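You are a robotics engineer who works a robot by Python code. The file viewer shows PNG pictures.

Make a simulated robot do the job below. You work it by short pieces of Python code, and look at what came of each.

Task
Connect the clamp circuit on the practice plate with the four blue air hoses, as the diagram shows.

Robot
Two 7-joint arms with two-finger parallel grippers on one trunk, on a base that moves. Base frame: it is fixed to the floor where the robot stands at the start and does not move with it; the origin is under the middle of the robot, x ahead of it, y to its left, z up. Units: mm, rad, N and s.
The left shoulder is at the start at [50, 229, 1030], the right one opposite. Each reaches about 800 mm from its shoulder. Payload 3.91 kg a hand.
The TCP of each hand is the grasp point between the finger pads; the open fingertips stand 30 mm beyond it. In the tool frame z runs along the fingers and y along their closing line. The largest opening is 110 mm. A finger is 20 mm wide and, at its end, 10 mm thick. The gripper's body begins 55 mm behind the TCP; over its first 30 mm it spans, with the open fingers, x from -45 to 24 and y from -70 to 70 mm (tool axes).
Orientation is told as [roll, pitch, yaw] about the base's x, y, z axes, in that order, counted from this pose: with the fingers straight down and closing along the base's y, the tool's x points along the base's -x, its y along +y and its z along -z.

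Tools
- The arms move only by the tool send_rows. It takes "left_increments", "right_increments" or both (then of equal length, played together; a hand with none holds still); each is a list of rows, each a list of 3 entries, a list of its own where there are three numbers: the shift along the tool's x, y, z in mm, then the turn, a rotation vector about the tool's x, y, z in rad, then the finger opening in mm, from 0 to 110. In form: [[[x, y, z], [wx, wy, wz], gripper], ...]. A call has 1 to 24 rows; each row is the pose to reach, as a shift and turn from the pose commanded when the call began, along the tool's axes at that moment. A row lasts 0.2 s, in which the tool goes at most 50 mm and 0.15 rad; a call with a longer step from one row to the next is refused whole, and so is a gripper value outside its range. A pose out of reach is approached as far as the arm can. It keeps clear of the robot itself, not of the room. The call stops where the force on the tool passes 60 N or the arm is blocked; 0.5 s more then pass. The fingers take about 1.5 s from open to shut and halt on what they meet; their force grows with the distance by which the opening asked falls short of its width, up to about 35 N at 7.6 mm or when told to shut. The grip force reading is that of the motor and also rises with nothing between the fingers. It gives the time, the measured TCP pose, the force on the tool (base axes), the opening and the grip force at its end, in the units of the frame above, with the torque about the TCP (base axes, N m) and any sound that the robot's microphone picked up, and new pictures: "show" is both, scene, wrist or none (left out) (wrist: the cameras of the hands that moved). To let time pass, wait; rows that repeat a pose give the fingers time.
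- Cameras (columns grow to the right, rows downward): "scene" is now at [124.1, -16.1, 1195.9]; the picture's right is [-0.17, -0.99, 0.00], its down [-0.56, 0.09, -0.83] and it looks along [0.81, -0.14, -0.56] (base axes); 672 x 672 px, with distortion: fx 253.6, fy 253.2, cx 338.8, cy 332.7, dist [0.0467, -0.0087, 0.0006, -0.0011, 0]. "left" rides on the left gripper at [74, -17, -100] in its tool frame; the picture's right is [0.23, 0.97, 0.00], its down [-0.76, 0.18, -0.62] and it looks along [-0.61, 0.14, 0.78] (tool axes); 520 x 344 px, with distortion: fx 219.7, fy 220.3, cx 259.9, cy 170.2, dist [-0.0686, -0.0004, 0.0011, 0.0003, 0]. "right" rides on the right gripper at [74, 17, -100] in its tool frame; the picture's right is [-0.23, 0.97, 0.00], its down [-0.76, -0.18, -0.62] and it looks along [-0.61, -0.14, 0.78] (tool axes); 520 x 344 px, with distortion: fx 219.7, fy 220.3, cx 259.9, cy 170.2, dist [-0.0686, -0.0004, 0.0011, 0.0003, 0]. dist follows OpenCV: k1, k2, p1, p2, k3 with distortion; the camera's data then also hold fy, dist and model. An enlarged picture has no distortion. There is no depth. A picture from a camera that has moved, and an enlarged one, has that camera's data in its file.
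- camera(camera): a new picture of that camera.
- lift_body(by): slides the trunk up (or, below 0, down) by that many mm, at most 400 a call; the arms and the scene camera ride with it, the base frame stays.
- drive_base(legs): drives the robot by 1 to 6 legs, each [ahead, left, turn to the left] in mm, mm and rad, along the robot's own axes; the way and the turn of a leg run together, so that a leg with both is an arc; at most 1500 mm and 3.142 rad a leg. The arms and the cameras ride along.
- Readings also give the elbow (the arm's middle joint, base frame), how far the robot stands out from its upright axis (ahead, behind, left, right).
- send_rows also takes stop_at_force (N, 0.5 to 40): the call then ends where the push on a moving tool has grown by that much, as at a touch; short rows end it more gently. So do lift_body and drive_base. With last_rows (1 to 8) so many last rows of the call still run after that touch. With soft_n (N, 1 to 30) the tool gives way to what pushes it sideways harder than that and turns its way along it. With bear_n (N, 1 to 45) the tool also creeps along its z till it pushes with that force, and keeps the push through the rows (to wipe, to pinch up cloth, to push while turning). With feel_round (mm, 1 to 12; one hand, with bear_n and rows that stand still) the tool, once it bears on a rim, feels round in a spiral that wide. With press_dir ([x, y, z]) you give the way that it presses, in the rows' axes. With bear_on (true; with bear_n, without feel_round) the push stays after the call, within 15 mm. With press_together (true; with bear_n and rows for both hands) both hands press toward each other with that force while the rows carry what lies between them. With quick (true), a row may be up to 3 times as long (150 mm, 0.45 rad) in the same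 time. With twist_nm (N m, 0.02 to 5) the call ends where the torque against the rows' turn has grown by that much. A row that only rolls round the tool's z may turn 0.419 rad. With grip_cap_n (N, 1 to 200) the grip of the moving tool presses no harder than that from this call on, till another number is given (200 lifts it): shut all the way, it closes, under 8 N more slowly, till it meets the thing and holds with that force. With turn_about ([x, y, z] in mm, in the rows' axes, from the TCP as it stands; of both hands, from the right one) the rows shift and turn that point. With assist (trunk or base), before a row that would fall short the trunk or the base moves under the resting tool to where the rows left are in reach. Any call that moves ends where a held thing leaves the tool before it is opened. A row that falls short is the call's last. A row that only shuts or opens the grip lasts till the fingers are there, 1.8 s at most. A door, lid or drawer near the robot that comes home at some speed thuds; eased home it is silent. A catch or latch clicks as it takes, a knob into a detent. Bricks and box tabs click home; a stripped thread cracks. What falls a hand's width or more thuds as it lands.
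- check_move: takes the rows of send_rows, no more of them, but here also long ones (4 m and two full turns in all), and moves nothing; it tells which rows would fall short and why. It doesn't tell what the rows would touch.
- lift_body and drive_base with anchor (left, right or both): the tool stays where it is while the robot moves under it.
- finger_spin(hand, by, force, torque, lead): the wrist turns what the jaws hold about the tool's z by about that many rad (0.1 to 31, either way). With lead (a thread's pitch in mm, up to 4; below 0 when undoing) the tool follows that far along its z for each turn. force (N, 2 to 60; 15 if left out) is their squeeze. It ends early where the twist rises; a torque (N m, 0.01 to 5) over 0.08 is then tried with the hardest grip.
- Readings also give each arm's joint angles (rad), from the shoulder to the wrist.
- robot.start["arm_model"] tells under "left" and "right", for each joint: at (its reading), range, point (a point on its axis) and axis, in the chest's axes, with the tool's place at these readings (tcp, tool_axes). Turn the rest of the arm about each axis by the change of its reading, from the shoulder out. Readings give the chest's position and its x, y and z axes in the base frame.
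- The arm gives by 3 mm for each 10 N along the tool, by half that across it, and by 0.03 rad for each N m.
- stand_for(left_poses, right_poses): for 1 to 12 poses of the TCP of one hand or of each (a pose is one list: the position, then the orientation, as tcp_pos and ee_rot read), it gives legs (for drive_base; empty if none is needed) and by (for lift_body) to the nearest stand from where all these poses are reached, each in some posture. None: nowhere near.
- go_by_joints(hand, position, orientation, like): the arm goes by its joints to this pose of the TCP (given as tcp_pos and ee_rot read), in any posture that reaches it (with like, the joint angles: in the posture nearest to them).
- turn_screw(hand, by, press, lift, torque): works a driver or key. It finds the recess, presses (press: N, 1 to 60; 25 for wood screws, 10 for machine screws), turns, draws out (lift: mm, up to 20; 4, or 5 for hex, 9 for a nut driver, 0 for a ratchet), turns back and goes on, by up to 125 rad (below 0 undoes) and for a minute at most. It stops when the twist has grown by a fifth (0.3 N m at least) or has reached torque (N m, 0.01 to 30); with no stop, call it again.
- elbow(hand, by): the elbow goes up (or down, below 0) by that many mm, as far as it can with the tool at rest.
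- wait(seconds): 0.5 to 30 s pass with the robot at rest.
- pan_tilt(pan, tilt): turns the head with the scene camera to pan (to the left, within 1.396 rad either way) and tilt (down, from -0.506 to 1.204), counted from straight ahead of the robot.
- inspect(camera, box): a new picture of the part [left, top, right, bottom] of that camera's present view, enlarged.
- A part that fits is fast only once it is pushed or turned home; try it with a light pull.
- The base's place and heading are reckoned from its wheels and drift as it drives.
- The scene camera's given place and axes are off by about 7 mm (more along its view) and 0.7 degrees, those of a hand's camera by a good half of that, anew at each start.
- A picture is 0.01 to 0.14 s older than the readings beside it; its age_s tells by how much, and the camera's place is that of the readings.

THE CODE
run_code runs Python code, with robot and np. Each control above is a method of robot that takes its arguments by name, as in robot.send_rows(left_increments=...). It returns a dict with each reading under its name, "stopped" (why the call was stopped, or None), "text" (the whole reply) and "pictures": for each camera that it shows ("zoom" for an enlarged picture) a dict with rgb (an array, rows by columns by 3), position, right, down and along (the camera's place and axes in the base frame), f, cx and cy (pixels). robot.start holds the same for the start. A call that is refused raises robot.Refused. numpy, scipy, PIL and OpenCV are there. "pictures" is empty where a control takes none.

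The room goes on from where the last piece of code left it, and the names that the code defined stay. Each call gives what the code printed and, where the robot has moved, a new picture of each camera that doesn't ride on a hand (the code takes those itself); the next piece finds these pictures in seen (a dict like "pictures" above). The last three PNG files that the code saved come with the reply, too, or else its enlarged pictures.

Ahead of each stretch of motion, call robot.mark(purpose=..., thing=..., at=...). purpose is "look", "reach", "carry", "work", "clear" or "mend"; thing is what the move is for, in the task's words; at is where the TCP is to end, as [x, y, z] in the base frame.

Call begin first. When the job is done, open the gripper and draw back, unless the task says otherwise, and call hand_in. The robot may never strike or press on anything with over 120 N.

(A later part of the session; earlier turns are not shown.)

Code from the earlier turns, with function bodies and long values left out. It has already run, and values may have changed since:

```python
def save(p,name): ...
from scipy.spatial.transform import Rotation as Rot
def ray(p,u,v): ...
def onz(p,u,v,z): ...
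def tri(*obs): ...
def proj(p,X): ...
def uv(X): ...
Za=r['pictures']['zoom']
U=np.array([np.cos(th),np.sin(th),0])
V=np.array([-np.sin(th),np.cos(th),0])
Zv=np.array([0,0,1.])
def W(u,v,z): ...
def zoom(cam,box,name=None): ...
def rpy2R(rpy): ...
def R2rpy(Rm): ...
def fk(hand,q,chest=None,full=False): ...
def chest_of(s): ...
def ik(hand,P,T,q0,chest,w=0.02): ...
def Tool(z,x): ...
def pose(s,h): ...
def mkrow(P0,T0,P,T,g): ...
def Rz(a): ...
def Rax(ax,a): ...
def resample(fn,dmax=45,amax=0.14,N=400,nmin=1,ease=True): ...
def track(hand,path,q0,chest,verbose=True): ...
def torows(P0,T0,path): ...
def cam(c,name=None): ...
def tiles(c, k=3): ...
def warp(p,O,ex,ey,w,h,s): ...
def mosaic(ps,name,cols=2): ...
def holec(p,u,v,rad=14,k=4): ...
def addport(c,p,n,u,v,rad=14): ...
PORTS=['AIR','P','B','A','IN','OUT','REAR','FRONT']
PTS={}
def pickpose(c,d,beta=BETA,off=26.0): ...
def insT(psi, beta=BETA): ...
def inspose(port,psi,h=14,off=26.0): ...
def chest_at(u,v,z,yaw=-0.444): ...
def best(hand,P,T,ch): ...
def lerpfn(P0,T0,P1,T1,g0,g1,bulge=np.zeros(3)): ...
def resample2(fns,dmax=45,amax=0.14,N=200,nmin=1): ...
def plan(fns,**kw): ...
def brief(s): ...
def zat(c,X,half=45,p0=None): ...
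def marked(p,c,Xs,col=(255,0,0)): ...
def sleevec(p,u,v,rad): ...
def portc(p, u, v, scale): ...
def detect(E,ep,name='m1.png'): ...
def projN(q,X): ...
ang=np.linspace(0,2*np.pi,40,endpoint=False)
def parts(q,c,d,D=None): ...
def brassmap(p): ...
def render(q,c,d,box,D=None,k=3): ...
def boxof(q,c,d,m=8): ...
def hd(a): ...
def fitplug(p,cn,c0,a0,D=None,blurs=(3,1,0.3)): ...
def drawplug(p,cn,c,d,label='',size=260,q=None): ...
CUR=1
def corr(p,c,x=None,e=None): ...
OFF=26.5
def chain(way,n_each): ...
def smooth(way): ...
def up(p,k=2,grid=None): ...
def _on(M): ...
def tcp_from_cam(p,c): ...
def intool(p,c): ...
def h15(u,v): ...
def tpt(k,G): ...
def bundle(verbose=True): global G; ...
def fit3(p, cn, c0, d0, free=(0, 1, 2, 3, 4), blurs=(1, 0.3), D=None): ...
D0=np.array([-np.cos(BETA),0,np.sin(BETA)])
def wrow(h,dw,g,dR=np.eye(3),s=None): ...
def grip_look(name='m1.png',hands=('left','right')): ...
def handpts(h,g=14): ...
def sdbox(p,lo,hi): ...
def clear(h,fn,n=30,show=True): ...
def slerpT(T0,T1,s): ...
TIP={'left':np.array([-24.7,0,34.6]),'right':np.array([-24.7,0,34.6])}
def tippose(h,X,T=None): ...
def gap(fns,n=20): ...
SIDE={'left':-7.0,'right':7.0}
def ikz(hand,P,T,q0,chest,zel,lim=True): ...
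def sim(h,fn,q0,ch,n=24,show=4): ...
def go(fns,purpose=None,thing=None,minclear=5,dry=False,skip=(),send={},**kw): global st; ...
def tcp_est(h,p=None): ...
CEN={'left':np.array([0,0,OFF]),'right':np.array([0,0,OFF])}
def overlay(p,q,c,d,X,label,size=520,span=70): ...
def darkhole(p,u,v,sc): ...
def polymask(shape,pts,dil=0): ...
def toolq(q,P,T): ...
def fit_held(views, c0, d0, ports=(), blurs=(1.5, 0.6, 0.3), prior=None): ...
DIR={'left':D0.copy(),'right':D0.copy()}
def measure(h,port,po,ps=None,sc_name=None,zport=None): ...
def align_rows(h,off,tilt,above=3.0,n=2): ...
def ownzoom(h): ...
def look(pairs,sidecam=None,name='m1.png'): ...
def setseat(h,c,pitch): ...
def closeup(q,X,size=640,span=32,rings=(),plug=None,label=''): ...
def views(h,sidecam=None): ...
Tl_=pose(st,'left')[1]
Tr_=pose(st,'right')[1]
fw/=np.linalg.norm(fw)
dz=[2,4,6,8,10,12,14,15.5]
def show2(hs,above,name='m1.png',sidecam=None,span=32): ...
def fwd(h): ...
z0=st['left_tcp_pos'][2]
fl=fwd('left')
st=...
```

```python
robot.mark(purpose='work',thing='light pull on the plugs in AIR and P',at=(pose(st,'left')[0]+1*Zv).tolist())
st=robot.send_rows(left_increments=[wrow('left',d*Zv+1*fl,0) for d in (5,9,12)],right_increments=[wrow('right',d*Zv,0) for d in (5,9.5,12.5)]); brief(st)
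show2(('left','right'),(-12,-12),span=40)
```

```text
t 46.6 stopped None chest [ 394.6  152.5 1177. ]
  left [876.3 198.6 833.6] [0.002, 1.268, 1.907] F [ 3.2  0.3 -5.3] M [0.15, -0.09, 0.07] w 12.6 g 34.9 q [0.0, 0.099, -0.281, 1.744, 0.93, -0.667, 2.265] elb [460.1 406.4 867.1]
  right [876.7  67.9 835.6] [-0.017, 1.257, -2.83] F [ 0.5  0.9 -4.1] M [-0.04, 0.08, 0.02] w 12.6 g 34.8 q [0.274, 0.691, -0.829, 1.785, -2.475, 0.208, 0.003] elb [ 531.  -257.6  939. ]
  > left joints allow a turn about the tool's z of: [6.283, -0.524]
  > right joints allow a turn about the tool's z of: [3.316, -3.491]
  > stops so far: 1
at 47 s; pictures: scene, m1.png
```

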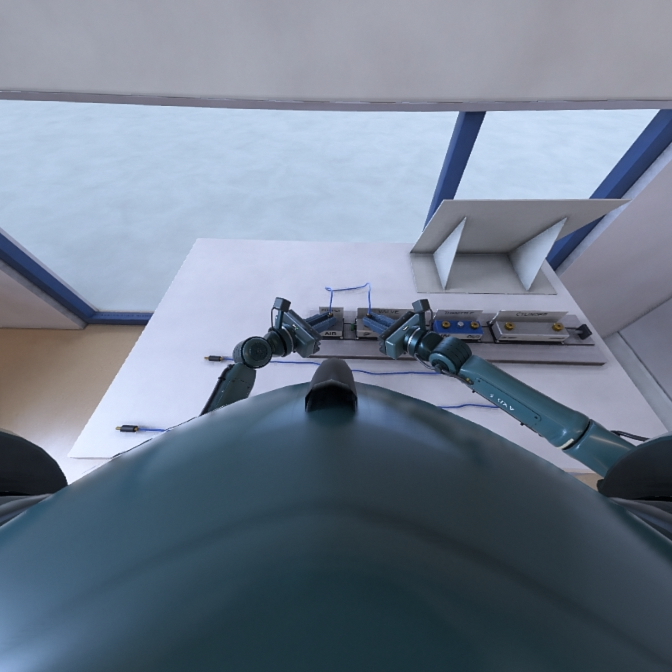

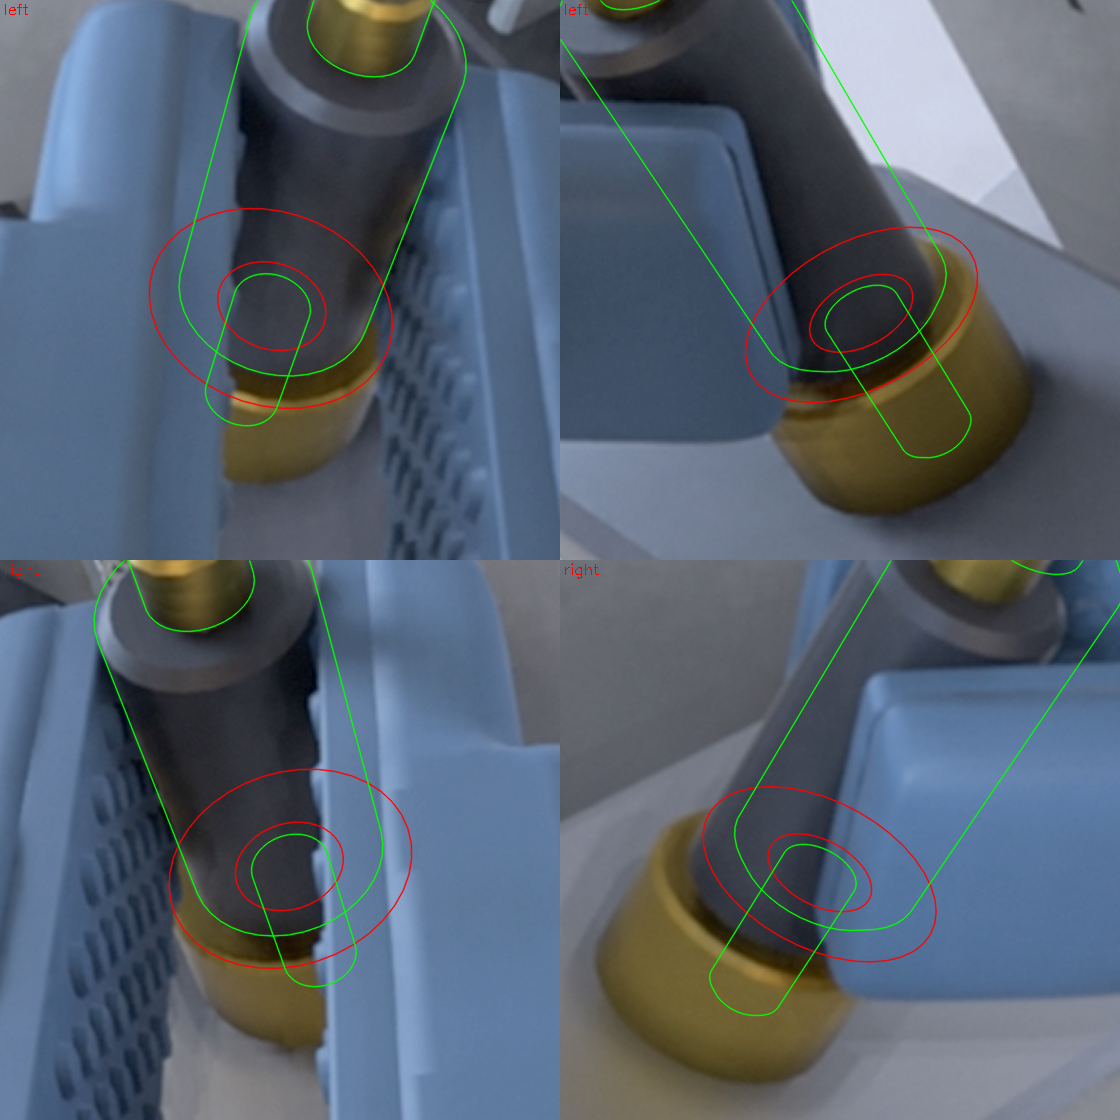

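```python
Za['ep']=0
t=onz(corr(Za,'scene'),127,608,757.4); r_=onz(corr(Za,'scene'),60,638,757.4); print(uv(t),uv(r_))
PTS['H4R']=t+26*V
HA={'H2L':87,'H2R':-93,'H3L':89.6,'H3R':-90,'H4L':89.5,'H4R':-90}
def to_hover(h,n,hov=75,g=32):
    P0,T0=pose(st,h); P,T=pickpose(PTS[n],hd(np.radians(HA[n])),off=OFF)
    Pb=P0-2.5*Zv; Ph=P-hov*T[:,2]
    f=fwd(h)
    return smooth([(Pb,T0,28),(Pb-40*T0[:,2],T0,30),((Pb-40*T0[:,2])*0.45+Ph*0.55+30*Zv,slerpT(T0,T,0.55),g),(Ph,T,g)])
fns={'left':to_hover('left','H4L'),'right':to_hover('right','H4R')}
for h in fns:
    clear(h,fns[h]); o=sim(h,fns[h],st[h+'_joint angles'],chest_of(st),n=24,show=3)
    n='H4'+h[0].upper(); P,T=pickpose(PTS[n],hd(np.radians(HA[n])),off=OFF)
    sim(h,lerpfn(*fns[h](1)[:2],P,T,0,0),o[-1,:7],chest_of(st),n=4,show=0)
go(fns,dry=True,dmax=40,amax=0.13)
```

```text
[624.2 -21.3 757.4] [625.1  24.8 757.4]
left {'board': (370.9, 0.0), 'gusset': (353.5, 0.0), 'table': (54.5, 0.0), 'plate': (35.5, 0.0), 'blocks': (8.6, 0.0), 'signs': (6.4, 0.0)}
    [-0.08, 0.16, -0.25, 1.86, 0.97, -0.69, 2.27] 0.0 0.0 [434. 427. 870.]
    [-0.15, 0.27, -0.18, 2.01, 0.96, -0.81, 2.34] 0.0 0.0 [414. 462. 878.]
    [-0.16, 0.47, -0.11, 2.16, 0.93, -1.08, 2.45] 0.0 0.0 [414. 520. 900.]
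    [-0.13, 0.69, -0.05, 2.26, 0.98, -1.34, 2.47] 0.0 0.0 [426. 580. 937.]
    [-0.16, 0.87, -0.0, 2.3, 1.02, -1.51, 2.43] 0.0 0.0 [425. 620. 977.]
    [-0.27, 1.02, 0.06, 2.33, 1.0, -1.59, 2.35] 0.0 0.0 [ 413.  646. 1015.]
    [-0.44, 1.12, 0.15, 2.34, 0.92, -1.63, 2.25] 0.0 0.0 [ 398.  662. 1048.]
    [-0.65, 1.17, 0.23, 2.33, 0.77, -1.65, 2.15] 0.0 0.0 [ 381.  669. 1072.]
   left min elbow z 868.0 max err 0.0 0.0 end [-0.65, 1.17, 0.23, 2.33, 0.77, -1.65, 2.15] [ 381.  669. 1072.]
   left min elbow z 1051.0 max err 0.0 0.0 end [-0.59, 1.11, 0.03, 2.13, 0.63, -1.47, 2.09] [ 377.  659. 1051.]
right {'board': (254.0, 0.0), 'gusset': (215.9, 0.03), 'table': (56.9, 0.0), 'plate': (37.9, 0.0), 'blocks': (2.9, 0.0), 'signs': (6.0, 0.0)}
    [0.22, 0.78, -0.8, 1.86, -2.46, 0.18, 0.02] 0.0 0.0 [ 514. -283.  955.]
    [0.13, 0.82, -0.73, 1.98, -2.5, 0.26, 0.04] 0.0 0.0 [ 495. -293.  960.]
    [0.18, 0.91, -0.76, 2.16, -2.51, 0.57, 0.05] 0.0 0.0 [ 502. -311.  982.]
    [0.35, 0.92, -0.85, 2.31, -2.43, 1.03, 0.01] 0.0 0.0 [ 533. -313.  995.]
    [0.51, 0.83, -0.96, 2.38, -2.38, 1.45, -0.01] 0.0 0.0 [ 569. -293.  990.]
    [0.6, 0.72, -1.08, 2.4, -2.36, 1.76, 0.01] 0.0 0.0 [ 598. -264.  981.]
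    [0.66, 0.59, -1.22, 2.38, -2.34, 2.01, 0.04] 0.0 0.0 [ 620. -230.  970.]
    [0.93, 0.49, -1.6, 2.31, -2.14, 2.01, 0.25] 0.0 0.0 [ 677. -200. 1007.]
   right min elbow z 946.0 max err 0.0 0.0 end [0.93, 0.49, -1.6, 2.31, -2.14, 2.01, 0.25] [ 677. -200. 1007.]
   right min elbow z 998.0 max err 0.0 0.0 end [0.86, 0.58, -1.74, 2.2, -2.34, 1.82, 0.15] [ 653. -226.  998.]
   left min elbow z 868.0 max err 0.0 0.0 end [-0.65, 1.17, 0.23, 2.33, 0.77, -1.66, 2.15] [ 381.  668. 1071.]
   right min elbow z 948.0 max err 0.0 0.0 end [0.93, 0.49, -1.6, 2.31, -2.14, 2.01, 0.25] [ 677. -200. 1007.]
NOT OK right {'blocks': (2.9, 0.0)}
every row is in reach 17 rows
at 47 s; pictures: scene
```

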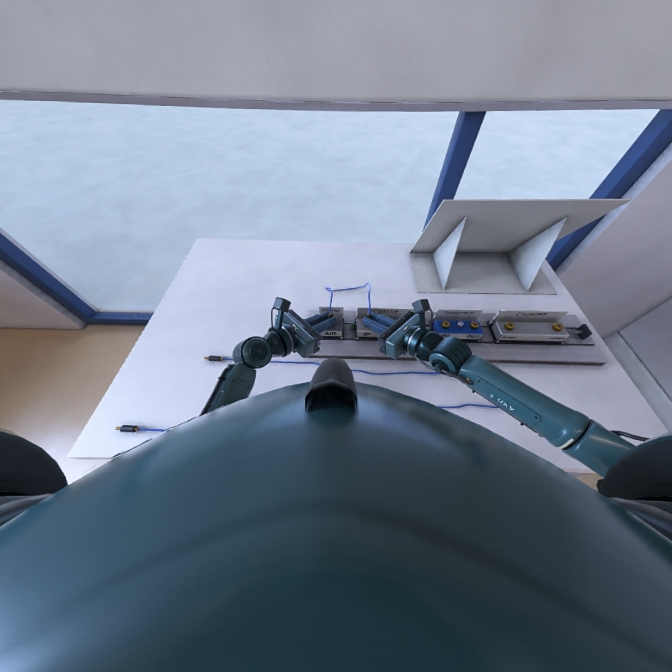

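```python
PLUGGED=['AIR','P']
_clear0=clear
def clear(h,fn,n=30,show=True,own=None):
    best=_clear0(h,fn,n,False); B=np.c_[U,V,Zv]
    obst=[(k,uv(PTS[k]),9.3,813 if k not in PLUGGED else 900) for k in PORTS]+[('knob',uv((PTS['IN']+PTS['OUT'])/2),8,818)]
    for s in np.linspace(0,1,n):
        P,T,g=fn(s); g=max(g,14); boxes=[((-45,-70,-85),(24,70,-55)),((-50,-70,-135),(45,70,-85))]
        for sg in (1,-1):
            for x,t,z in ((10,10,(10,30)),(11,18,(-55,10))):
                ys=sorted((sg*g/2,sg*(g/2+t))); boxes.append(((-x,ys[0],z[0]),(x,ys[1],z[1])))
        for k,c,r,top in obst:
            if k in OWN.get(h,()): continue
            zs=np.arange(802,top+.1,3.); rr=np.where(zs<=818,r,np.where(zs<846,7,3.))
            X=(np.c_[np.full(len(zs),c[0]),np.full(len(zs),c[1]),zs][:,None]+rr[:,None,None]*np.c_[np.cos(ang[::4]),np.sin(ang[::4]),0*ang[::4]][None]).reshape(-1,3)
            Y=(X@B.T-P)@T; m=min(sdbox(Y,lo,hi).min() for lo,hi in boxes)
            if m<40 and (k not in best or m<best[k][0]): best[k]=(round(float(m),1),round(float(s),2))
    if show: print(h,best)
    return best
OWN={'left':('AIR',),'right':('P',)}
def to_hover(h,n,hov=60,g=32,back=42):
    P0,T0=pose(st,h); P,T=pickpose(PTS[n],hd(np.radians(HA[n])),off=OFF); Ph=P-hov*T[:,2]; P1=P0-back*T0[:,2]
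    return smooth([(P0,T0,28),(P1,T0,30),(P1*0.45+Ph*0.55+30*Zv,slerpT(T0,T,0.55),g),(Ph,T,g)])
def release_rows(fns,pre,**kw):
    hs=list(fns); ps=resample2([fns[h] for h in hs],**kw); a={}
    for h,p in zip(hs,ps):
        P0,T0,g0=fns[h](0); a[h+'_increments']=torows(P0+pre[h]*Zv,T0,[(P0,T0,0),(P0,T0,g0)]+p)
    return a
fns={'left':to_hover('left','H4L'),'right':to_hover('right','H4R')}
for h in fns: clear(h,fns[h])
a_=release_rows(fns,{'left':2.8,'right':2.2},dmax=40,amax=0.13); c=robot.check_move(**a_)['text']; print(c,len(a_['left_increments']))
if c.strip()=='every row is in reach':
    robot.mark(purpose='clear',thing='plugs in AIR and P',at=(pose(st,'left')[0]-42*pose(st,'left')[1][:,2]).tolist())
    robot.mark(purpose='reach',thing='nearest blue air hose, both plugs',at=fns['left'](1)[0].tolist())
    st=robot.send_rows(**a_); brief(st)
    OWN={}
    L9=cam('left'); R9=cam('right'); mosaic([L9,R9],'m1.png')
    zat('scene',(PTS['AIR']+PTS['P'])/2+30*Zv,half=56); save(zat('scene',(PTS['AIR']+PTS['P'])/2+30*Zv,half=56),'z1.png')
```

```text
left {'board': (369.9, 0.0), 'gusset': (353.5, 0.0), 'table': (57.0, 0.0), 'plate': (38.0, 0.0), 'blocks': (11.1, 0.0), 'signs': (6.4, 0.0)}
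right {'board': (252.9, 0.0), 'gusset': (215.9, 0.03), 'table': (58.0, 1.0), 'plate': (40.4, 0.0), 'blocks': (5.4, 0.0), 'signs': (6.2, 0.0), 'B': (13.7, 0.03), 'A': (7.3, 0.0)}
every row is in reach 19
t 51.7 stopped None chest [ 394.   152.8 1177.3]
  left [641.4 583.4 841. ] [-0.012, -0.307, 1.109] F [-0.3  0.5  0.1] M [0.01, 0.0, 0.02] w 31.9 g 0.0 q [-0.668, 1.197, 0.206, 2.283, 0.759, -1.571, 2.161] elb [ 382.9  667.9 1081.2]
  right [623.8  31.3 836.4] [0.007, -0.312, -2.028] F [-0.5  0.3 -0.8] M [0.01, -0.01, -0.01] w 31.5 g 0.1 q [0.846, 0.517, -1.576, 2.288, -2.239, 2.009, 0.185] elb [ 657.6 -206.4  989.5]
  > left joints allow a turn about the tool's z of: [5.236, -2.094]
  > right joints allow a turn about the tool's z of: [2.793, -3.491]
  > stops so far: 1
at 52 s; pictures: scene, m1.png, z1.png
```

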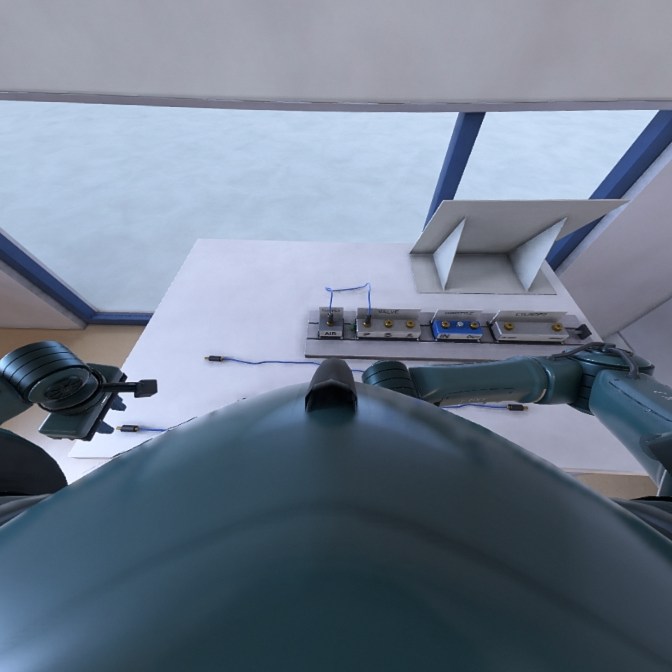

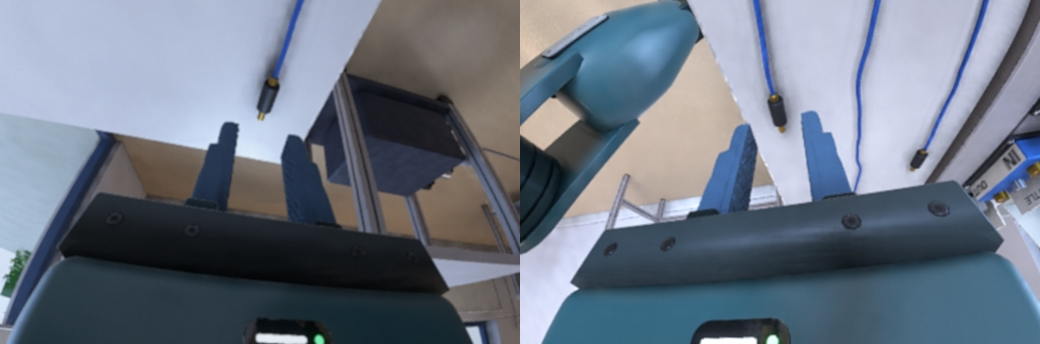

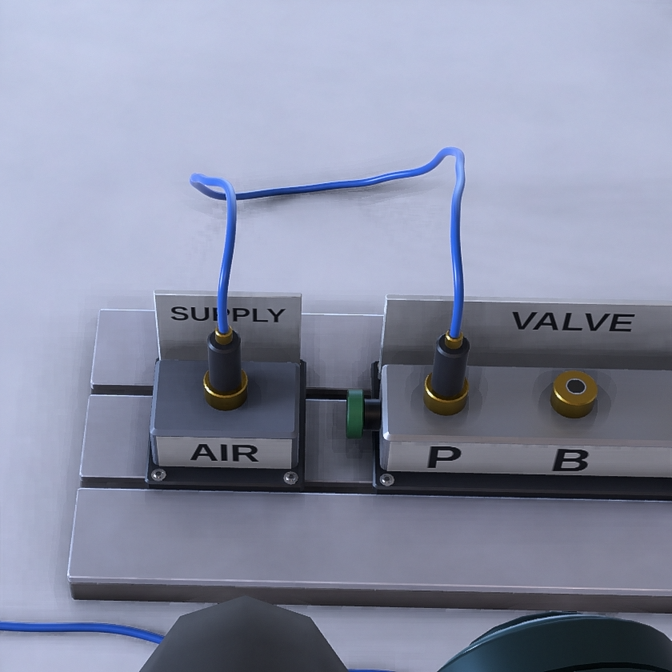

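```python
ZP=757.3
def findplug(h,n,half=65):
    p0=cam(h); p=zat(h,PTS[n],half=half,p0=p0); c0=PTS[n].copy(); c0[2]=ZP
    cc,aa,e=fitplug(p,h,c0,np.radians(HA[n]),blurs=(4,2,1,.3))
    Pc,Tc=tcp_from_cam(p,h); Pm,Tm=tcp_est(h,p)
    # carry the result into the frame of the averaged TCP
    q=corr(intool(p,h),h); o,d=ray(q,*proj(corr(p,h),cc)); dn=Tm.T@(-Zv); X=o+d*((Pm[2]-ZP)-o@dn)/(d@dn)
    print(n,uv(cc),round(np.degrees(aa),1),round(float(e),3),'in tool',X)
    return Pm,Tm,Pm+Tm@X,aa,drawplug(p,h,cc,hd(aa),n,420),e
def approach(ns,above=7,g=32):
    fns={}; cr=[]; ok=True
    for h,n in ns.items():
        Pm,Tm,c,aa,im,e=findplug(h,n); cr.append(im); ok&=e<0.2; PTS[n]=c; HA[n]=np.degrees(aa)
        P,T=pickpose(c,hd(aa),off=OFF)
        fns[h]=smooth([(Pm,Tm,g),(P-28*T[:,2],T,g),(P+above*Zv,T,g)])
    mosaic(cr,'m2.png'); return fns,ok
def settle(ns,ztcp=782.0):
    a={}; cr=[]; ok=True
    for h,n in ns.items():
        Pm,Tm,c,aa,im,e=findplug(h,n,75); cr.append(im); ok&=e<0.2
        P,T=pickpose(c,hd(aa),off=OFF); P[2]=ztcp; print('  shift',uv(P-Pm),np.degrees(Rot.from_matrix(T@Tm.T).as_rotvec()))
        a[h+'_increments']=[mkrow(Pm,Tm,Pm+(P-Pm)*[1,1,0.65],T,26),mkrow(Pm,Tm,P,T,22),mkrow(Pm,Tm,P,T,0)]
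    mosaic(cr,'m1.png'); return a,ok
NS={'left':'H4L','right':'H4R'}
fns,ok=approach(NS)
if ok and go(fns,'reach','nearest blue air hose, both plugs',minclear=3,dmax=22):
    a_,ok=settle(NS); print(ok)
```

```text
H4L [639.6 596.5 757.3] 87.3 0.017 in tool [12.8  3.3 83.4]
H4R [620.1  -4.7 757.3] -92.3 0.02 in tool [-10.8  -3.9  86.5]
   left min elbow z 1063.0 max err 0.0 0.0 end [-0.58, 1.16, -0.0, 2.17, 0.64, -1.46, 2.13] [ 385.  666. 1063.]
   right min elbow z 991.0 max err 0.0 0.0 end [0.79, 0.63, -1.65, 2.23, -2.36, 1.86, 0.13] [ 636. -238.  991.]
every row is in reach 4 rows
t 53.1 stopped None chest [ 393.5  153.2 1177.9]
  left [637.9 585.6 784.4] [0.002, -0.315, 1.062] F [-0.6 -1.6 -0.8] M [-0.05, -0.01, 0.02] w 31.9 g 0.0 q [-0.565, 1.161, -0.037, 2.162, 0.63, -1.452, 2.135] elb [ 386.2  665.1 1061.4]
  right [619.4   4.  789.7] [-0.001, -0.313, -2.058] F [-0.2 -0.3 -0.3] M [-0.01, 0.03, 0.01] w 31.5 g 0.2 q [0.96, 0.599, -1.829, 2.231, -2.274, 1.754, 0.23] elb [ 664.1 -229.6 1020.3]
  > left joints allow a turn about the tool's z of: [5.411, -2.094]
  > right joints allow a turn about the tool's z of: [2.967, -3.665]
  > stops so far: 1
H4L [638.9 595.4 757.3] 87.3 0.09 in tool [ 1.8 -1.4 28.1]
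  shift [ 1.3 -1.3 -2.6] [-0.1 -0.1  0.3]
H4R [620.7  -4.8 757.3] -92.2 0.018 in tool [ 0.8  1.4 34.3]
  shift [ 1.4 -1.6 -8.2] [-0.1 -0.  -0.3]
True
at 53 s; pictures: scene, m2.png, m1.png
```

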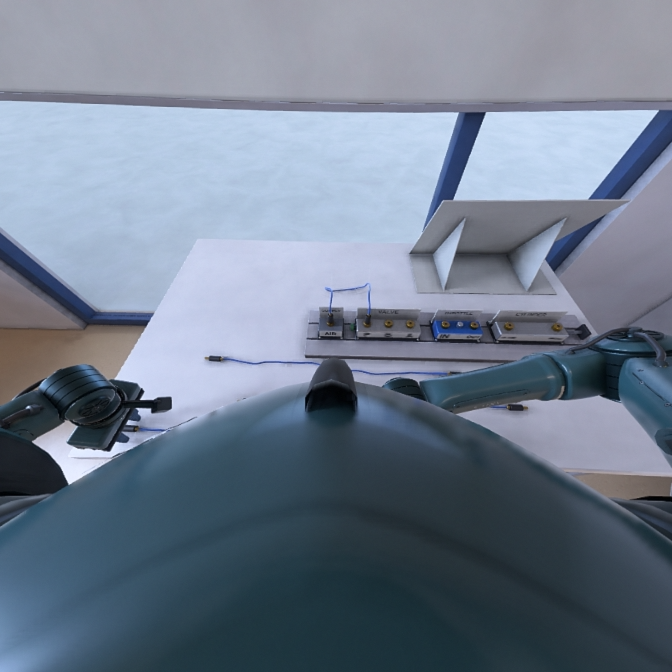

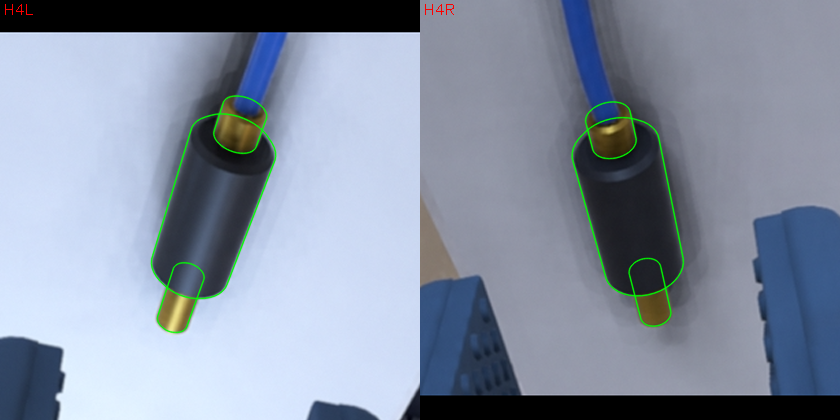

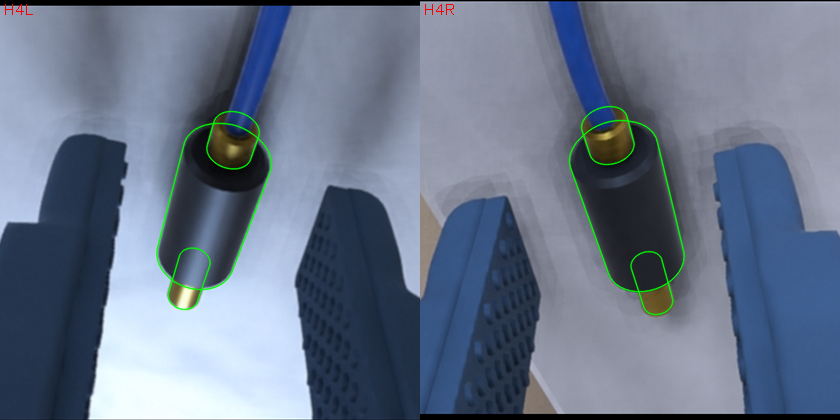

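```python
st=robot.send_rows(**a_); brief(st)
def seatlook(name='m1.png'):
    cr=[]
    for h in ('left','right'):
        po=ownzoom(h); P,T=tcp_est(h,po); dn=T.T@(-Zv); q=corr(intool(po,h),h)
        zc=(P[2]-ZP)/dn[2]; c,d=fit_held([q],np.array([0,0,zc]),D0,prior=np.array([.02,1,1,.5]))
        with np.printoptions(precision=2): print(h,'seat',c,np.degrees(np.arcsin(d[2])).round(1))
        setseat(h,c,np.degrees(np.arcsin(d[2]))); cr.append(closeup(q,c+4*d,size=480,span=55,plug=(c,d),label=h))
    mosaic(cr,name)
seatlook()
```

```text
t 54.9 stopped None chest [ 393.4  153.2 1177.9]
  left [637.1 584.3 784.3] [0.003, -0.314, 1.07] F [ 0.4 -1.  -0.1] M [-0.01, 0.0, 0.02] w 12.7 g 35.1 q [-0.548, 1.148, -0.054, 2.155, 0.621, -1.459, 2.14] elb [ 386.2  664.3 1058. ]
  right [622.2   2.4 781.7] [0.0, -0.314, -2.066] F [ 0.1 -0.  -0.5] M [0.0, 0.01, 0.01] w 12.7 g 34.9 q [0.953, 0.604, -1.836, 2.208, -2.286, 1.733, 0.222] elb [ 663.9 -233.5 1021.2]
  > left joints allow a turn about the tool's z of: [5.411, -2.094]
  > right joints allow a turn about the tool's z of: [2.967, -3.665]
  > stops so far: 1
left seat [-1.21 -0.37 27.67] 17.8
right seat [ 0.63  0.09 25.29] 18.0
at 55 s; pictures: scene, m1.png
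```

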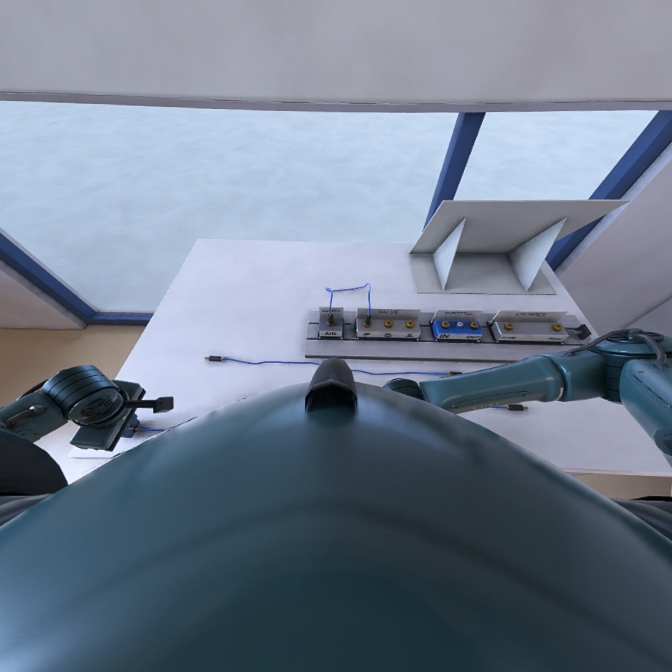

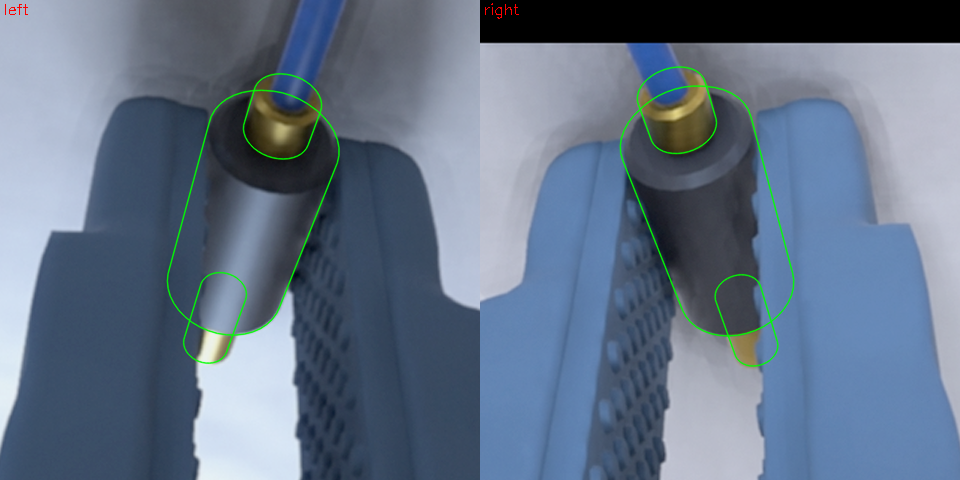

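```python
def lift_fns(psi,vc,u1=770,z1=1005,half=215):
    fns={}
    for h,sg in (('left',-1),('right',1)):
        P0,T0=pose(st,h); Ti=insT(sg*np.radians(psi[h])); P1=W(u1,vc-sg*half,z1)
        fns[h]=smooth([(P0,T0,0),(P0+W(2,sg*6,40),slerpT(T0,Ti,0.03),0),(P0+(P1-P0)*[0.45,0.45,0.62],slerpT(T0,Ti,0.22),0),(P1,slerpT(T0,Ti,0.5),0)])
    return fns
def over_fns(psi,ports,start,above=12,uo=35,zo=150,wide=40):
    fns={}
    for h,sg in (('left',-1),('right',1)):
        P0,T0=start[h]; Ti=insT(sg*np.radians(psi[h])); X=PTS[ports[h]]+SIDE[h]*Ti[:,1]
        fns[h]=smooth([(P0,T0,0),(*tippose(h,X+W(uo,-sg*wide,zo),slerpT(T0,Ti,0.6)),0),(*tippose(h,X+W(8,-sg*2,65),Ti),0),(*tippose(h,X+W(0,0,above),Ti),0)])
    return fns
c0,A0=chest_of(st); ports={'left':'A','right':'IN'}; OWN={'left':('A',),'right':('IN',)}
for dv in (-180,-240):
  for psi in ({'left':30,'right':40},{'left':36,'right':38}):
    print('drive',dv,psi)
    d=A0[:,1]*dv; f1=lift_fns(psi,uv(c0)[1]+(-68-(uv(c0)[1]+dv))*0.7)
    f2=over_fns(psi,ports,{h:(f1[h](1)[0]+d,f1[h](1)[1]) for h in f1})
    for h in f1:
        o=sim(h,f1[h],st[h+'_joint angles'],(c0,A0),n=12,show=0); o=sim(h,f2[h],o[-1,:7],(c0+d,A0),n=16,show=0)
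        P,T,_=f2[h](1); fn=lerpfn(P-SIDE[h]*T[:,1],T,P-SIDE[h]*T[:,1]-26*Zv,T,28,28)
        sim(h,fn,o[-1,:7],(c0+d,A0),n=3,show=0)
        print('     ',{k:v for k,v in clear(h,f2[h],show=False).items() if v[0]<30},{k:v for k,v in clear(h,fn,n=4,show=False).items() if v[0]<30})
    print('  gap',gap(f2))
```

```text
drive -180 {'left': 30, 'right': 40}
   left min elbow z 964.0 max err 0.0 0.0 end [0.45, 0.66, -0.28, 2.41, 0.99, -1.86, 2.93] [563. 571. 964.]
   left min elbow z 867.0 max err 0.0 0.0 end [-0.03, 0.04, -0.44, 1.86, 0.19, -0.56, 2.97] [451. 208. 867.]
   left min elbow z 867.0 max err 0.0 0.0 end [-0.05, 0.04, -0.45, 1.78, 0.18, -0.47, 2.97] [446. 206. 867.]
      {'signs': (17.0, 1.0), 'P': (22.1, 1.0)} {'blocks': (11.9, 1.0), 'signs': (9.8, 1.0), 'P': (27.6, 0.33), 'B': (13.6, 1.0)}
   right min elbow z 1024.0 max err 0.0 0.0 end [1.27, 1.45, -1.28, 2.36, -1.67, 1.09, -0.23] [ 506. -380. 1167.]
   right min elbow z 955.0 max err 0.0 0.0 end [0.27, 0.76, -0.81, 1.88, -2.86, 0.26, 0.45] [ 528. -457.  955.]
   right min elbow z 941.0 max err 0.0 0.0 end [0.21, 0.71, -0.8, 1.82, -2.86, 0.21, 0.38] [ 518. -444.  941.]
      {'blocks': (28.4, 1.0), 'signs': (12.2, 1.0), 'knob': (26.8, 1.0)} {'blocks': (2.4, 1.0), 'signs': (6.2, 1.0), 'knob': (2.1, 1.0), 'OUT': (20.8, 1.0)}
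  gap 64.36475195336868
drive -180 {'left': 36, 'right': 38}
   left min elbow z 966.0 max err 0.0 0.0 end [0.46, 0.67, -0.27, 2.39, 1.05, -1.84, 2.89] [563. 574. 966.]
   left min elbow z 872.0 max err 0.0 0.0 end [0.04, 0.17, -0.5, 1.84, 0.37, -0.55, 2.94] [473. 246. 872.]
   left min elbow z 871.0 max err 0.0 0.0 end [0.03, 0.17, -0.52, 1.77, 0.37, -0.47, 2.92] [467. 245. 871.]
      {'signs': (15.2, 1.0), 'P': (11.6, 1.0)} {'blocks': (7.8, 1.0), 'signs': (8.0, 1.0), 'P': (17.9, 1.0), 'B': (13.4, 1.0)}
   right min elbow z 1024.0 max err 0.0 0.0 end [1.27, 1.46, -1.28, 2.36, -1.69, 1.09, -0.2] [ 506. -380. 1167.]
   right min elbow z 942.0 max err 0.0 0.0 end [0.2, 0.71, -0.74, 1.9, -2.86, 0.3, 0.4] [ 516. -446.  942.]
   right min elbow z 930.0 max err 0.0 0.0 end [0.15, 0.66, -0.72, 1.83, -2.86, 0.25, 0.32] [ 506. -433.  930.]
      {'blocks': (28.4, 1.0), 'signs': (12.8, 1.0), 'knob': (26.5, 1.0)} {'blocks': (2.8, 1.0), 'signs': (6.7, 1.0), 'knob': (1.8, 1.0), 'OUT': (21.5, 1.0)}
  gap 64.41489360001954
drive -240 {'left': 30, 'right': 40}
   left min elbow z 988.0 max err 0.0 0.0 end [0.36, 0.84, -0.16, 2.39, 1.12, -1.73, 2.86] [529. 612. 988.]
   left min elbow z 872.0 max err 0.0 0.0 end [-0.05, 0.21, -0.37, 1.92, 0.38, -0.55, 2.93] [446. 200. 873.]
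   left min elbow z 872.0 max err 0.0 0.0 end [-0.06, 0.2, -0.4, 1.85, 0.38, -0.46, 2.91] [441. 198. 872.]
      {'signs': (17.0, 1.0), 'P': (22.1, 1.0)} {'blocks': (11.9, 1.0), 'signs': (9.8, 1.0), 'P': (27.6, 0.33), 'B': (13.6, 1.0)}
   right min elbow z 1024.0 max err 0.0 0.0 end [1.24, 1.31, -1.24, 2.39, -1.77, 1.16, -0.05] [ 547. -368. 1152.]
   right min elbow z 913.0 max err 0.0 0.0 end [0.21, 0.53, -0.74, 1.86, -2.86, 0.4, 0.27] [ 526. -459.  913.]
   right min elbow z 904.0 max err 0.0 0.0 end [0.17, 0.48, -0.73, 1.79, -2.86, 0.34, 0.2] [ 515. -446.  904.]
      {'blocks': (28.4, 1.0), 'signs': (12.2, 1.0), 'knob': (26.8, 1.0)} {'blocks': (2.4, 1.0), 'signs': (6.2, 1.0), 'knob': (2.1, 1.0), 'OUT': (20.8, 1.0)}
  gap 64.36475195336868
drive -240 {'left': 36, 'right': 38}
   left min elbow z 991.0 max err 0.0 0.0 end [0.37, 0.85, -0.16, 2.36, 1.18, -1.73, 2.81] [530. 614. 991.]
   left min elbow z 880.0 max err 0.0 0.0 end [0.01, 0.31, -0.4, 1.89, 0.61, -0.54, 2.81] [462. 229. 880.]
   left min elbow z 879.0 max err 0.0 0.0 end [-0.01, 0.3, -0.44, 1.82, 0.62, -0.45, 2.78] [458. 228. 879.]
      {'signs': (15.2, 1.0), 'P': (11.6, 1.0)} {'blocks': (7.8, 1.0), 'signs': (8.0, 1.0), 'P': (17.9, 1.0), 'B': (13.4, 1.0)}
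   right min elbow z 1024.0 max err 0.0 0.0 end [1.24, 1.31, -1.24, 2.4, -1.79, 1.17, -0.02] [ 548. -368. 1152.]
   right min elbow z 900.0 max err 0.0 0.0 end [0.15, 0.46, -0.66, 1.87, -2.86, 0.44, 0.19] [ 510. -441.  900.]
   right min elbow z 893.0 max err 0.0 0.0 end [0.11, 0.42, -0.66, 1.8, -2.86, 0.37, 0.12] [ 500. -429.  893.]
      {'blocks': (28.4, 1.0), 'signs': (12.8, 1.0), 'knob': (26.5, 1.0)} {'blocks': (2.8, 1.0), 'signs': (6.7, 1.0), 'knob': (1.8, 1.0), 'OUT': (21.5, 1.0)}
  gap 64.41489360001954
at 55 s; pictures: none, as the robot has not moved
```

```python
psi={'left':32,'right':37}
f1=lift_fns(psi,uv(c0)[1],z1=1010)
if go(f1,'carry','blue air hose for A to IN',skip=('table',),dmax=40,amax=0.12):
    S10=cam('scene','s1.png'); mosaic([cam('left'),cam('right')],'m1.png')
```

```text
left min elbow z 987.0 max err 0.0 0.0 end [0.42, 0.8, -0.21, 2.39, 1.12, -1.77, 2.88] [544. 604. 987.]
   right min elbow z 1023.0 max err 0.0 0.0 end [1.25, 1.35, -1.24, 2.39, -1.76, 1.16, -0.06] [ 535. -372. 1158.]
every row is in reach 11 rows
t 57.7 stopped None chest [ 393.6  152.1 1177.4]
  left [ 772.7  369.1 1009.1] [-0.247, 0.456, 1.489] F [-0.5 -0.  -0.4] M [-0.02, -0.02, 0.02] w 12.7 g 34.7 q [0.454, 0.869, -0.26, 2.386, 1.155, -1.707, 2.911] elb [ 546.8  618.4 1002.2]
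  right [ 770.8  -63.3 1011.7] [0.207, 0.457, -2.417] F [ 1.  -0.3 -0.4] M [0.0, 0.01, 0.0] w 12.7 g 34.8 q [1.223, 1.349, -1.194, 2.388, -1.749, 1.176, -0.068] elb [ 534.4 -373.8 1156.4]
  > left joints allow a turn about the tool's z of: [5.934, -0.175]
  > right joints allow a turn about the tool's z of: [2.967, -2.793]
  > stops so far: 1
at 58 s; pictures: scene, s1.png, m1.png
```

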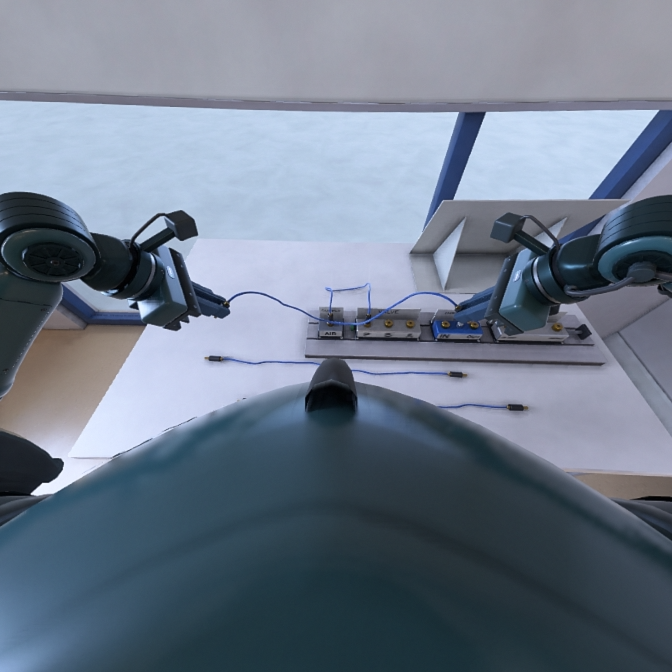

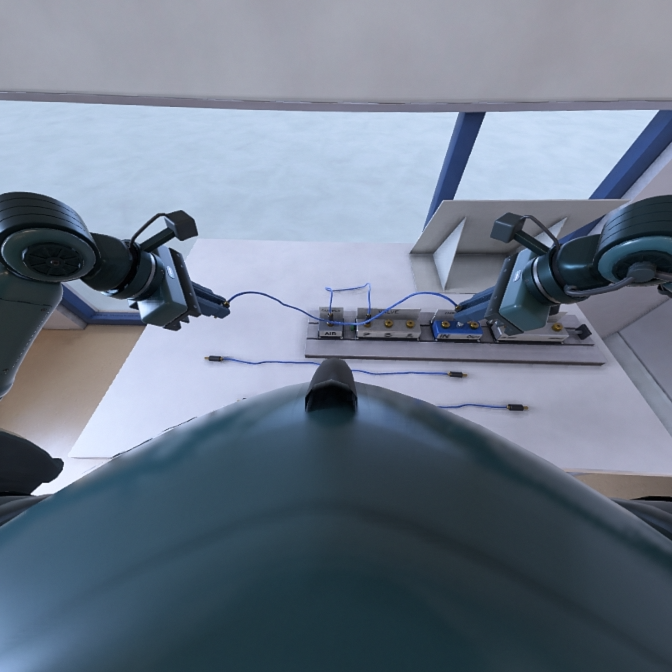

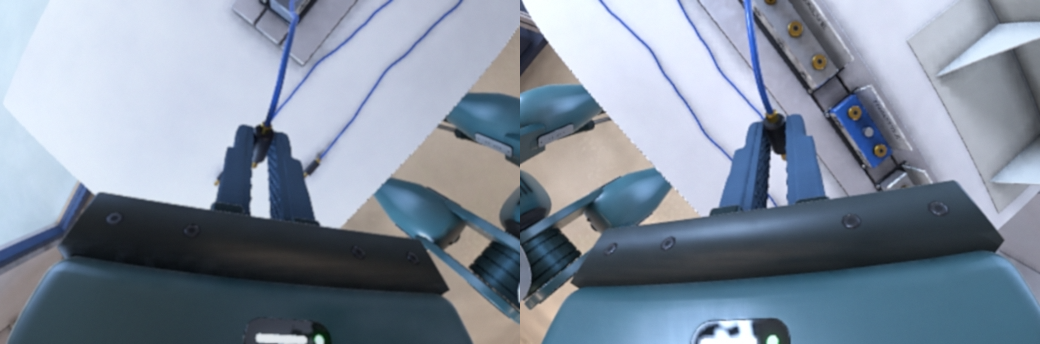

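```python
robot.mark(purpose='carry',thing='blue air hose for A to IN',at=(pose(st,'left')[0]-220*V).tolist())
st=robot.drive_base(legs=[[0,-220,0]]); brief(st); print(st['robot x, y, heading'])
def relocate(ns):
    # new place of the ports in the drifting base frame, from the scene camera
    S=cam('scene'); E=[('scene',n,zat('scene',PTS[n],half=56,p0=S)) for n in ns]
    o=[x for x in detect(E,CUR,'m3.png') if x]
    A=np.array([PTS[x[2]] for x in o]); Bq=np.array([onz(corr(x[1],'scene'),x[3],x[4],PTS[x[2]][2]) for x in o])
    for x,a,b in zip(o,A,Bq): print(' ',x[2],uv(b-a))
    return A,Bq
def applyshift(A,Bq,rot=True):
    ca,cb=A.mean(0),Bq.mean(0); a,b=A-ca,Bq-cb
    t=np.arctan2((a[:,0]*b[:,1]-a[:,1]*b[:,0]).sum(),(a[:,:2]*b[:,:2]).sum()) if rot else 0
    for k in PTS: PTS[k]=Rz(t)@(PTS[k]-ca)+cb
    print('shift',uv(cb-ca),np.degrees(t))
A_,B_=relocate(['B','A','IN','OUT','REAR'])
```

```text
t 60.7 stopped None chest [ 395.7  -63.3 1177.6]
  left [ 772.6  153.1 1010.9] [-0.247, 0.456, 1.489] F [ 0.1 -0.3 -0.4] M [0.0, -0.02, 0.0] w 12.7 g 35.0 q [0.454, 0.869, -0.258, 2.386, 1.157, -1.707, 2.909] elb [ 548.7  402.4 1003.4]
  right [ 772.9 -279.5 1011.6] [0.207, 0.455, -2.417] F [-0.2  0.  -0.5] M [0.0, -0.01, 0.06] w 12.7 g 35.3 q [1.225, 1.349, -1.194, 2.389, -1.749, 1.178, -0.068] elb [ 538.9 -588.3 1155.2]
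  > stops so far: 1
[324.7, -227.7, -0.444]
  B [-1.4  2.3  0. ]
  OUT [-1.   2.2  0. ]
  REAR [-0.9  2.3  0. ]
at 61 s; pictures: scene, m3.png
```

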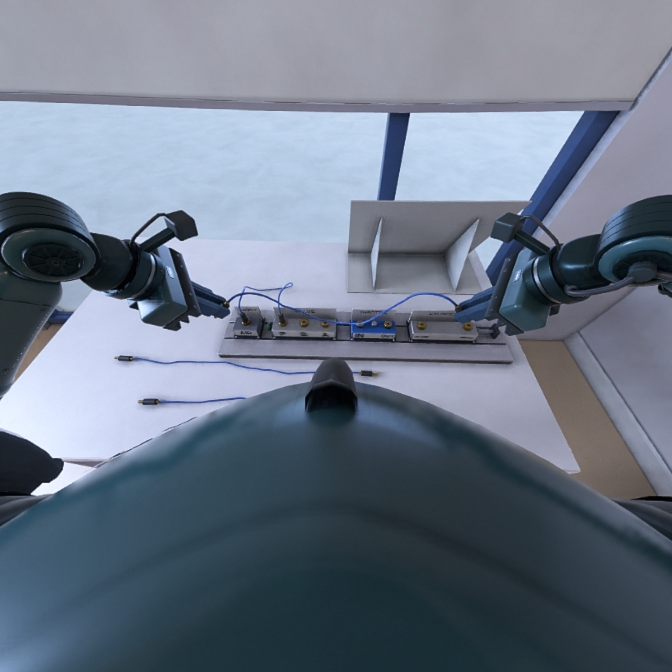

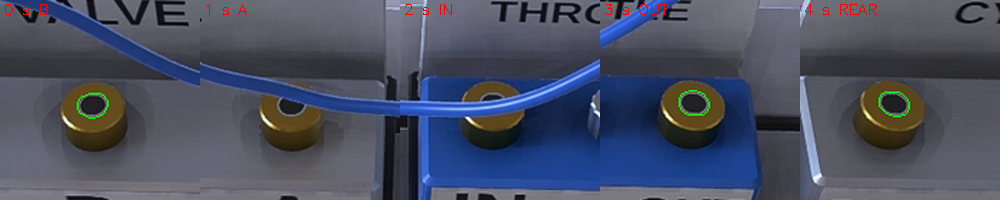

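```python
applyshift(A_,B_,rot=False)
def over_fns(psi,ports,start,above=12,uo=38,zo=150,wide=35,half0=185,u0=895,z0=1020):
    fns={}; vc=np.mean([uv(PTS[p])[1] for p in ports.values()])
    for h,sg in (('left',-1),('right',1)):
        P0,T0=start[h]; Ti=insT(sg*np.radians(psi[h])); X=PTS[ports[h]]+SIDE[h]*Ti[:,1]
        fns[h]=smooth([(P0,T0,0),(W(u0,vc-sg*half0,z0),slerpT(T0,Ti,0.15),0),(*tippose(h,X+W(uo,-sg*wide,zo),slerpT(T0,Ti,0.6)),0),(*tippose(h,X+W(8,-sg*2,65),Ti),0),(*tippose(h,X+W(0,0,above),Ti),0)])
    return fns
f2=over_fns(psi,ports,{h:pose(st,h) for h in ports})
if go(f2,'carry','blue air hose for A to IN',dmax=30,amax=0.1):
    save(zat('scene',(PTS['A']+PTS['IN'])/2+40*Zv,half=75),'z1.png')
    M=look(list(ports.items()))
```

```text
shift [-1.1  2.2  0. ] 0.0
   left min elbow z 872.0 max err 0.0 0.0 end [-0.02, 0.2, -0.42, 1.9, 0.37, -0.55, 2.94] [454. 219. 872.]
   right min elbow z 908.0 max err 0.0 0.0 end [0.14, 0.52, -0.66, 1.89, -2.86, 0.41, 0.23] [ 506. -435.  908.]
every row is in reach 16 rows
t 64.4 stopped None chest [ 395.7  -63.4 1177.9]
  left [877.7  -4.3 859.7] [-0.007, 1.259, 2.115] F [ 0.3  0.5 -0.1] M [0.0, 0.01, 0.02] w 12.7 g 35.0 q [-0.079, -0.003, -0.251, 1.883, 0.524, -0.641, 2.578] elb [438.8 161.  867.6]
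  right [ 878.  -132.4  858.9] [-0.005, 1.252, -2.954] F [-0.1 -0.4  0.1] M [0.03, -0.03, 0.02] w 12.7 g 35.6 q [0.131, 0.517, -0.641, 1.895, -2.838, 0.426, 0.201] elb [ 501.  -437.1  907.6]
  > left joints allow a turn about the tool's z of: [6.283, 0.0]
  > right joints allow a turn about the tool's z of: [1.92, -3.142]
  > stops so far: 1
  side shift [ 0.3 -0.3 -0.7]
left A centre [-1.34 -0.28 28.15] pitch 17.6 port-tip [ -7.2   -4.83 -11.47] axis [ -0.27   0.31 -57.3 ] port world [893.01 -21.3  812.38]
  side shift [ 0.6  0.6 -0.9]
right IN centre [ 0.21  0.02 26.31] pitch 17.7 port-tip [ -4.44   6.56 -12.52] axis [ -0.54  -0.35 -57.3 ] port world [ 893.3  -110.77  812.08]
at 66 s; pictures: scene, z1.png, m1.png
```

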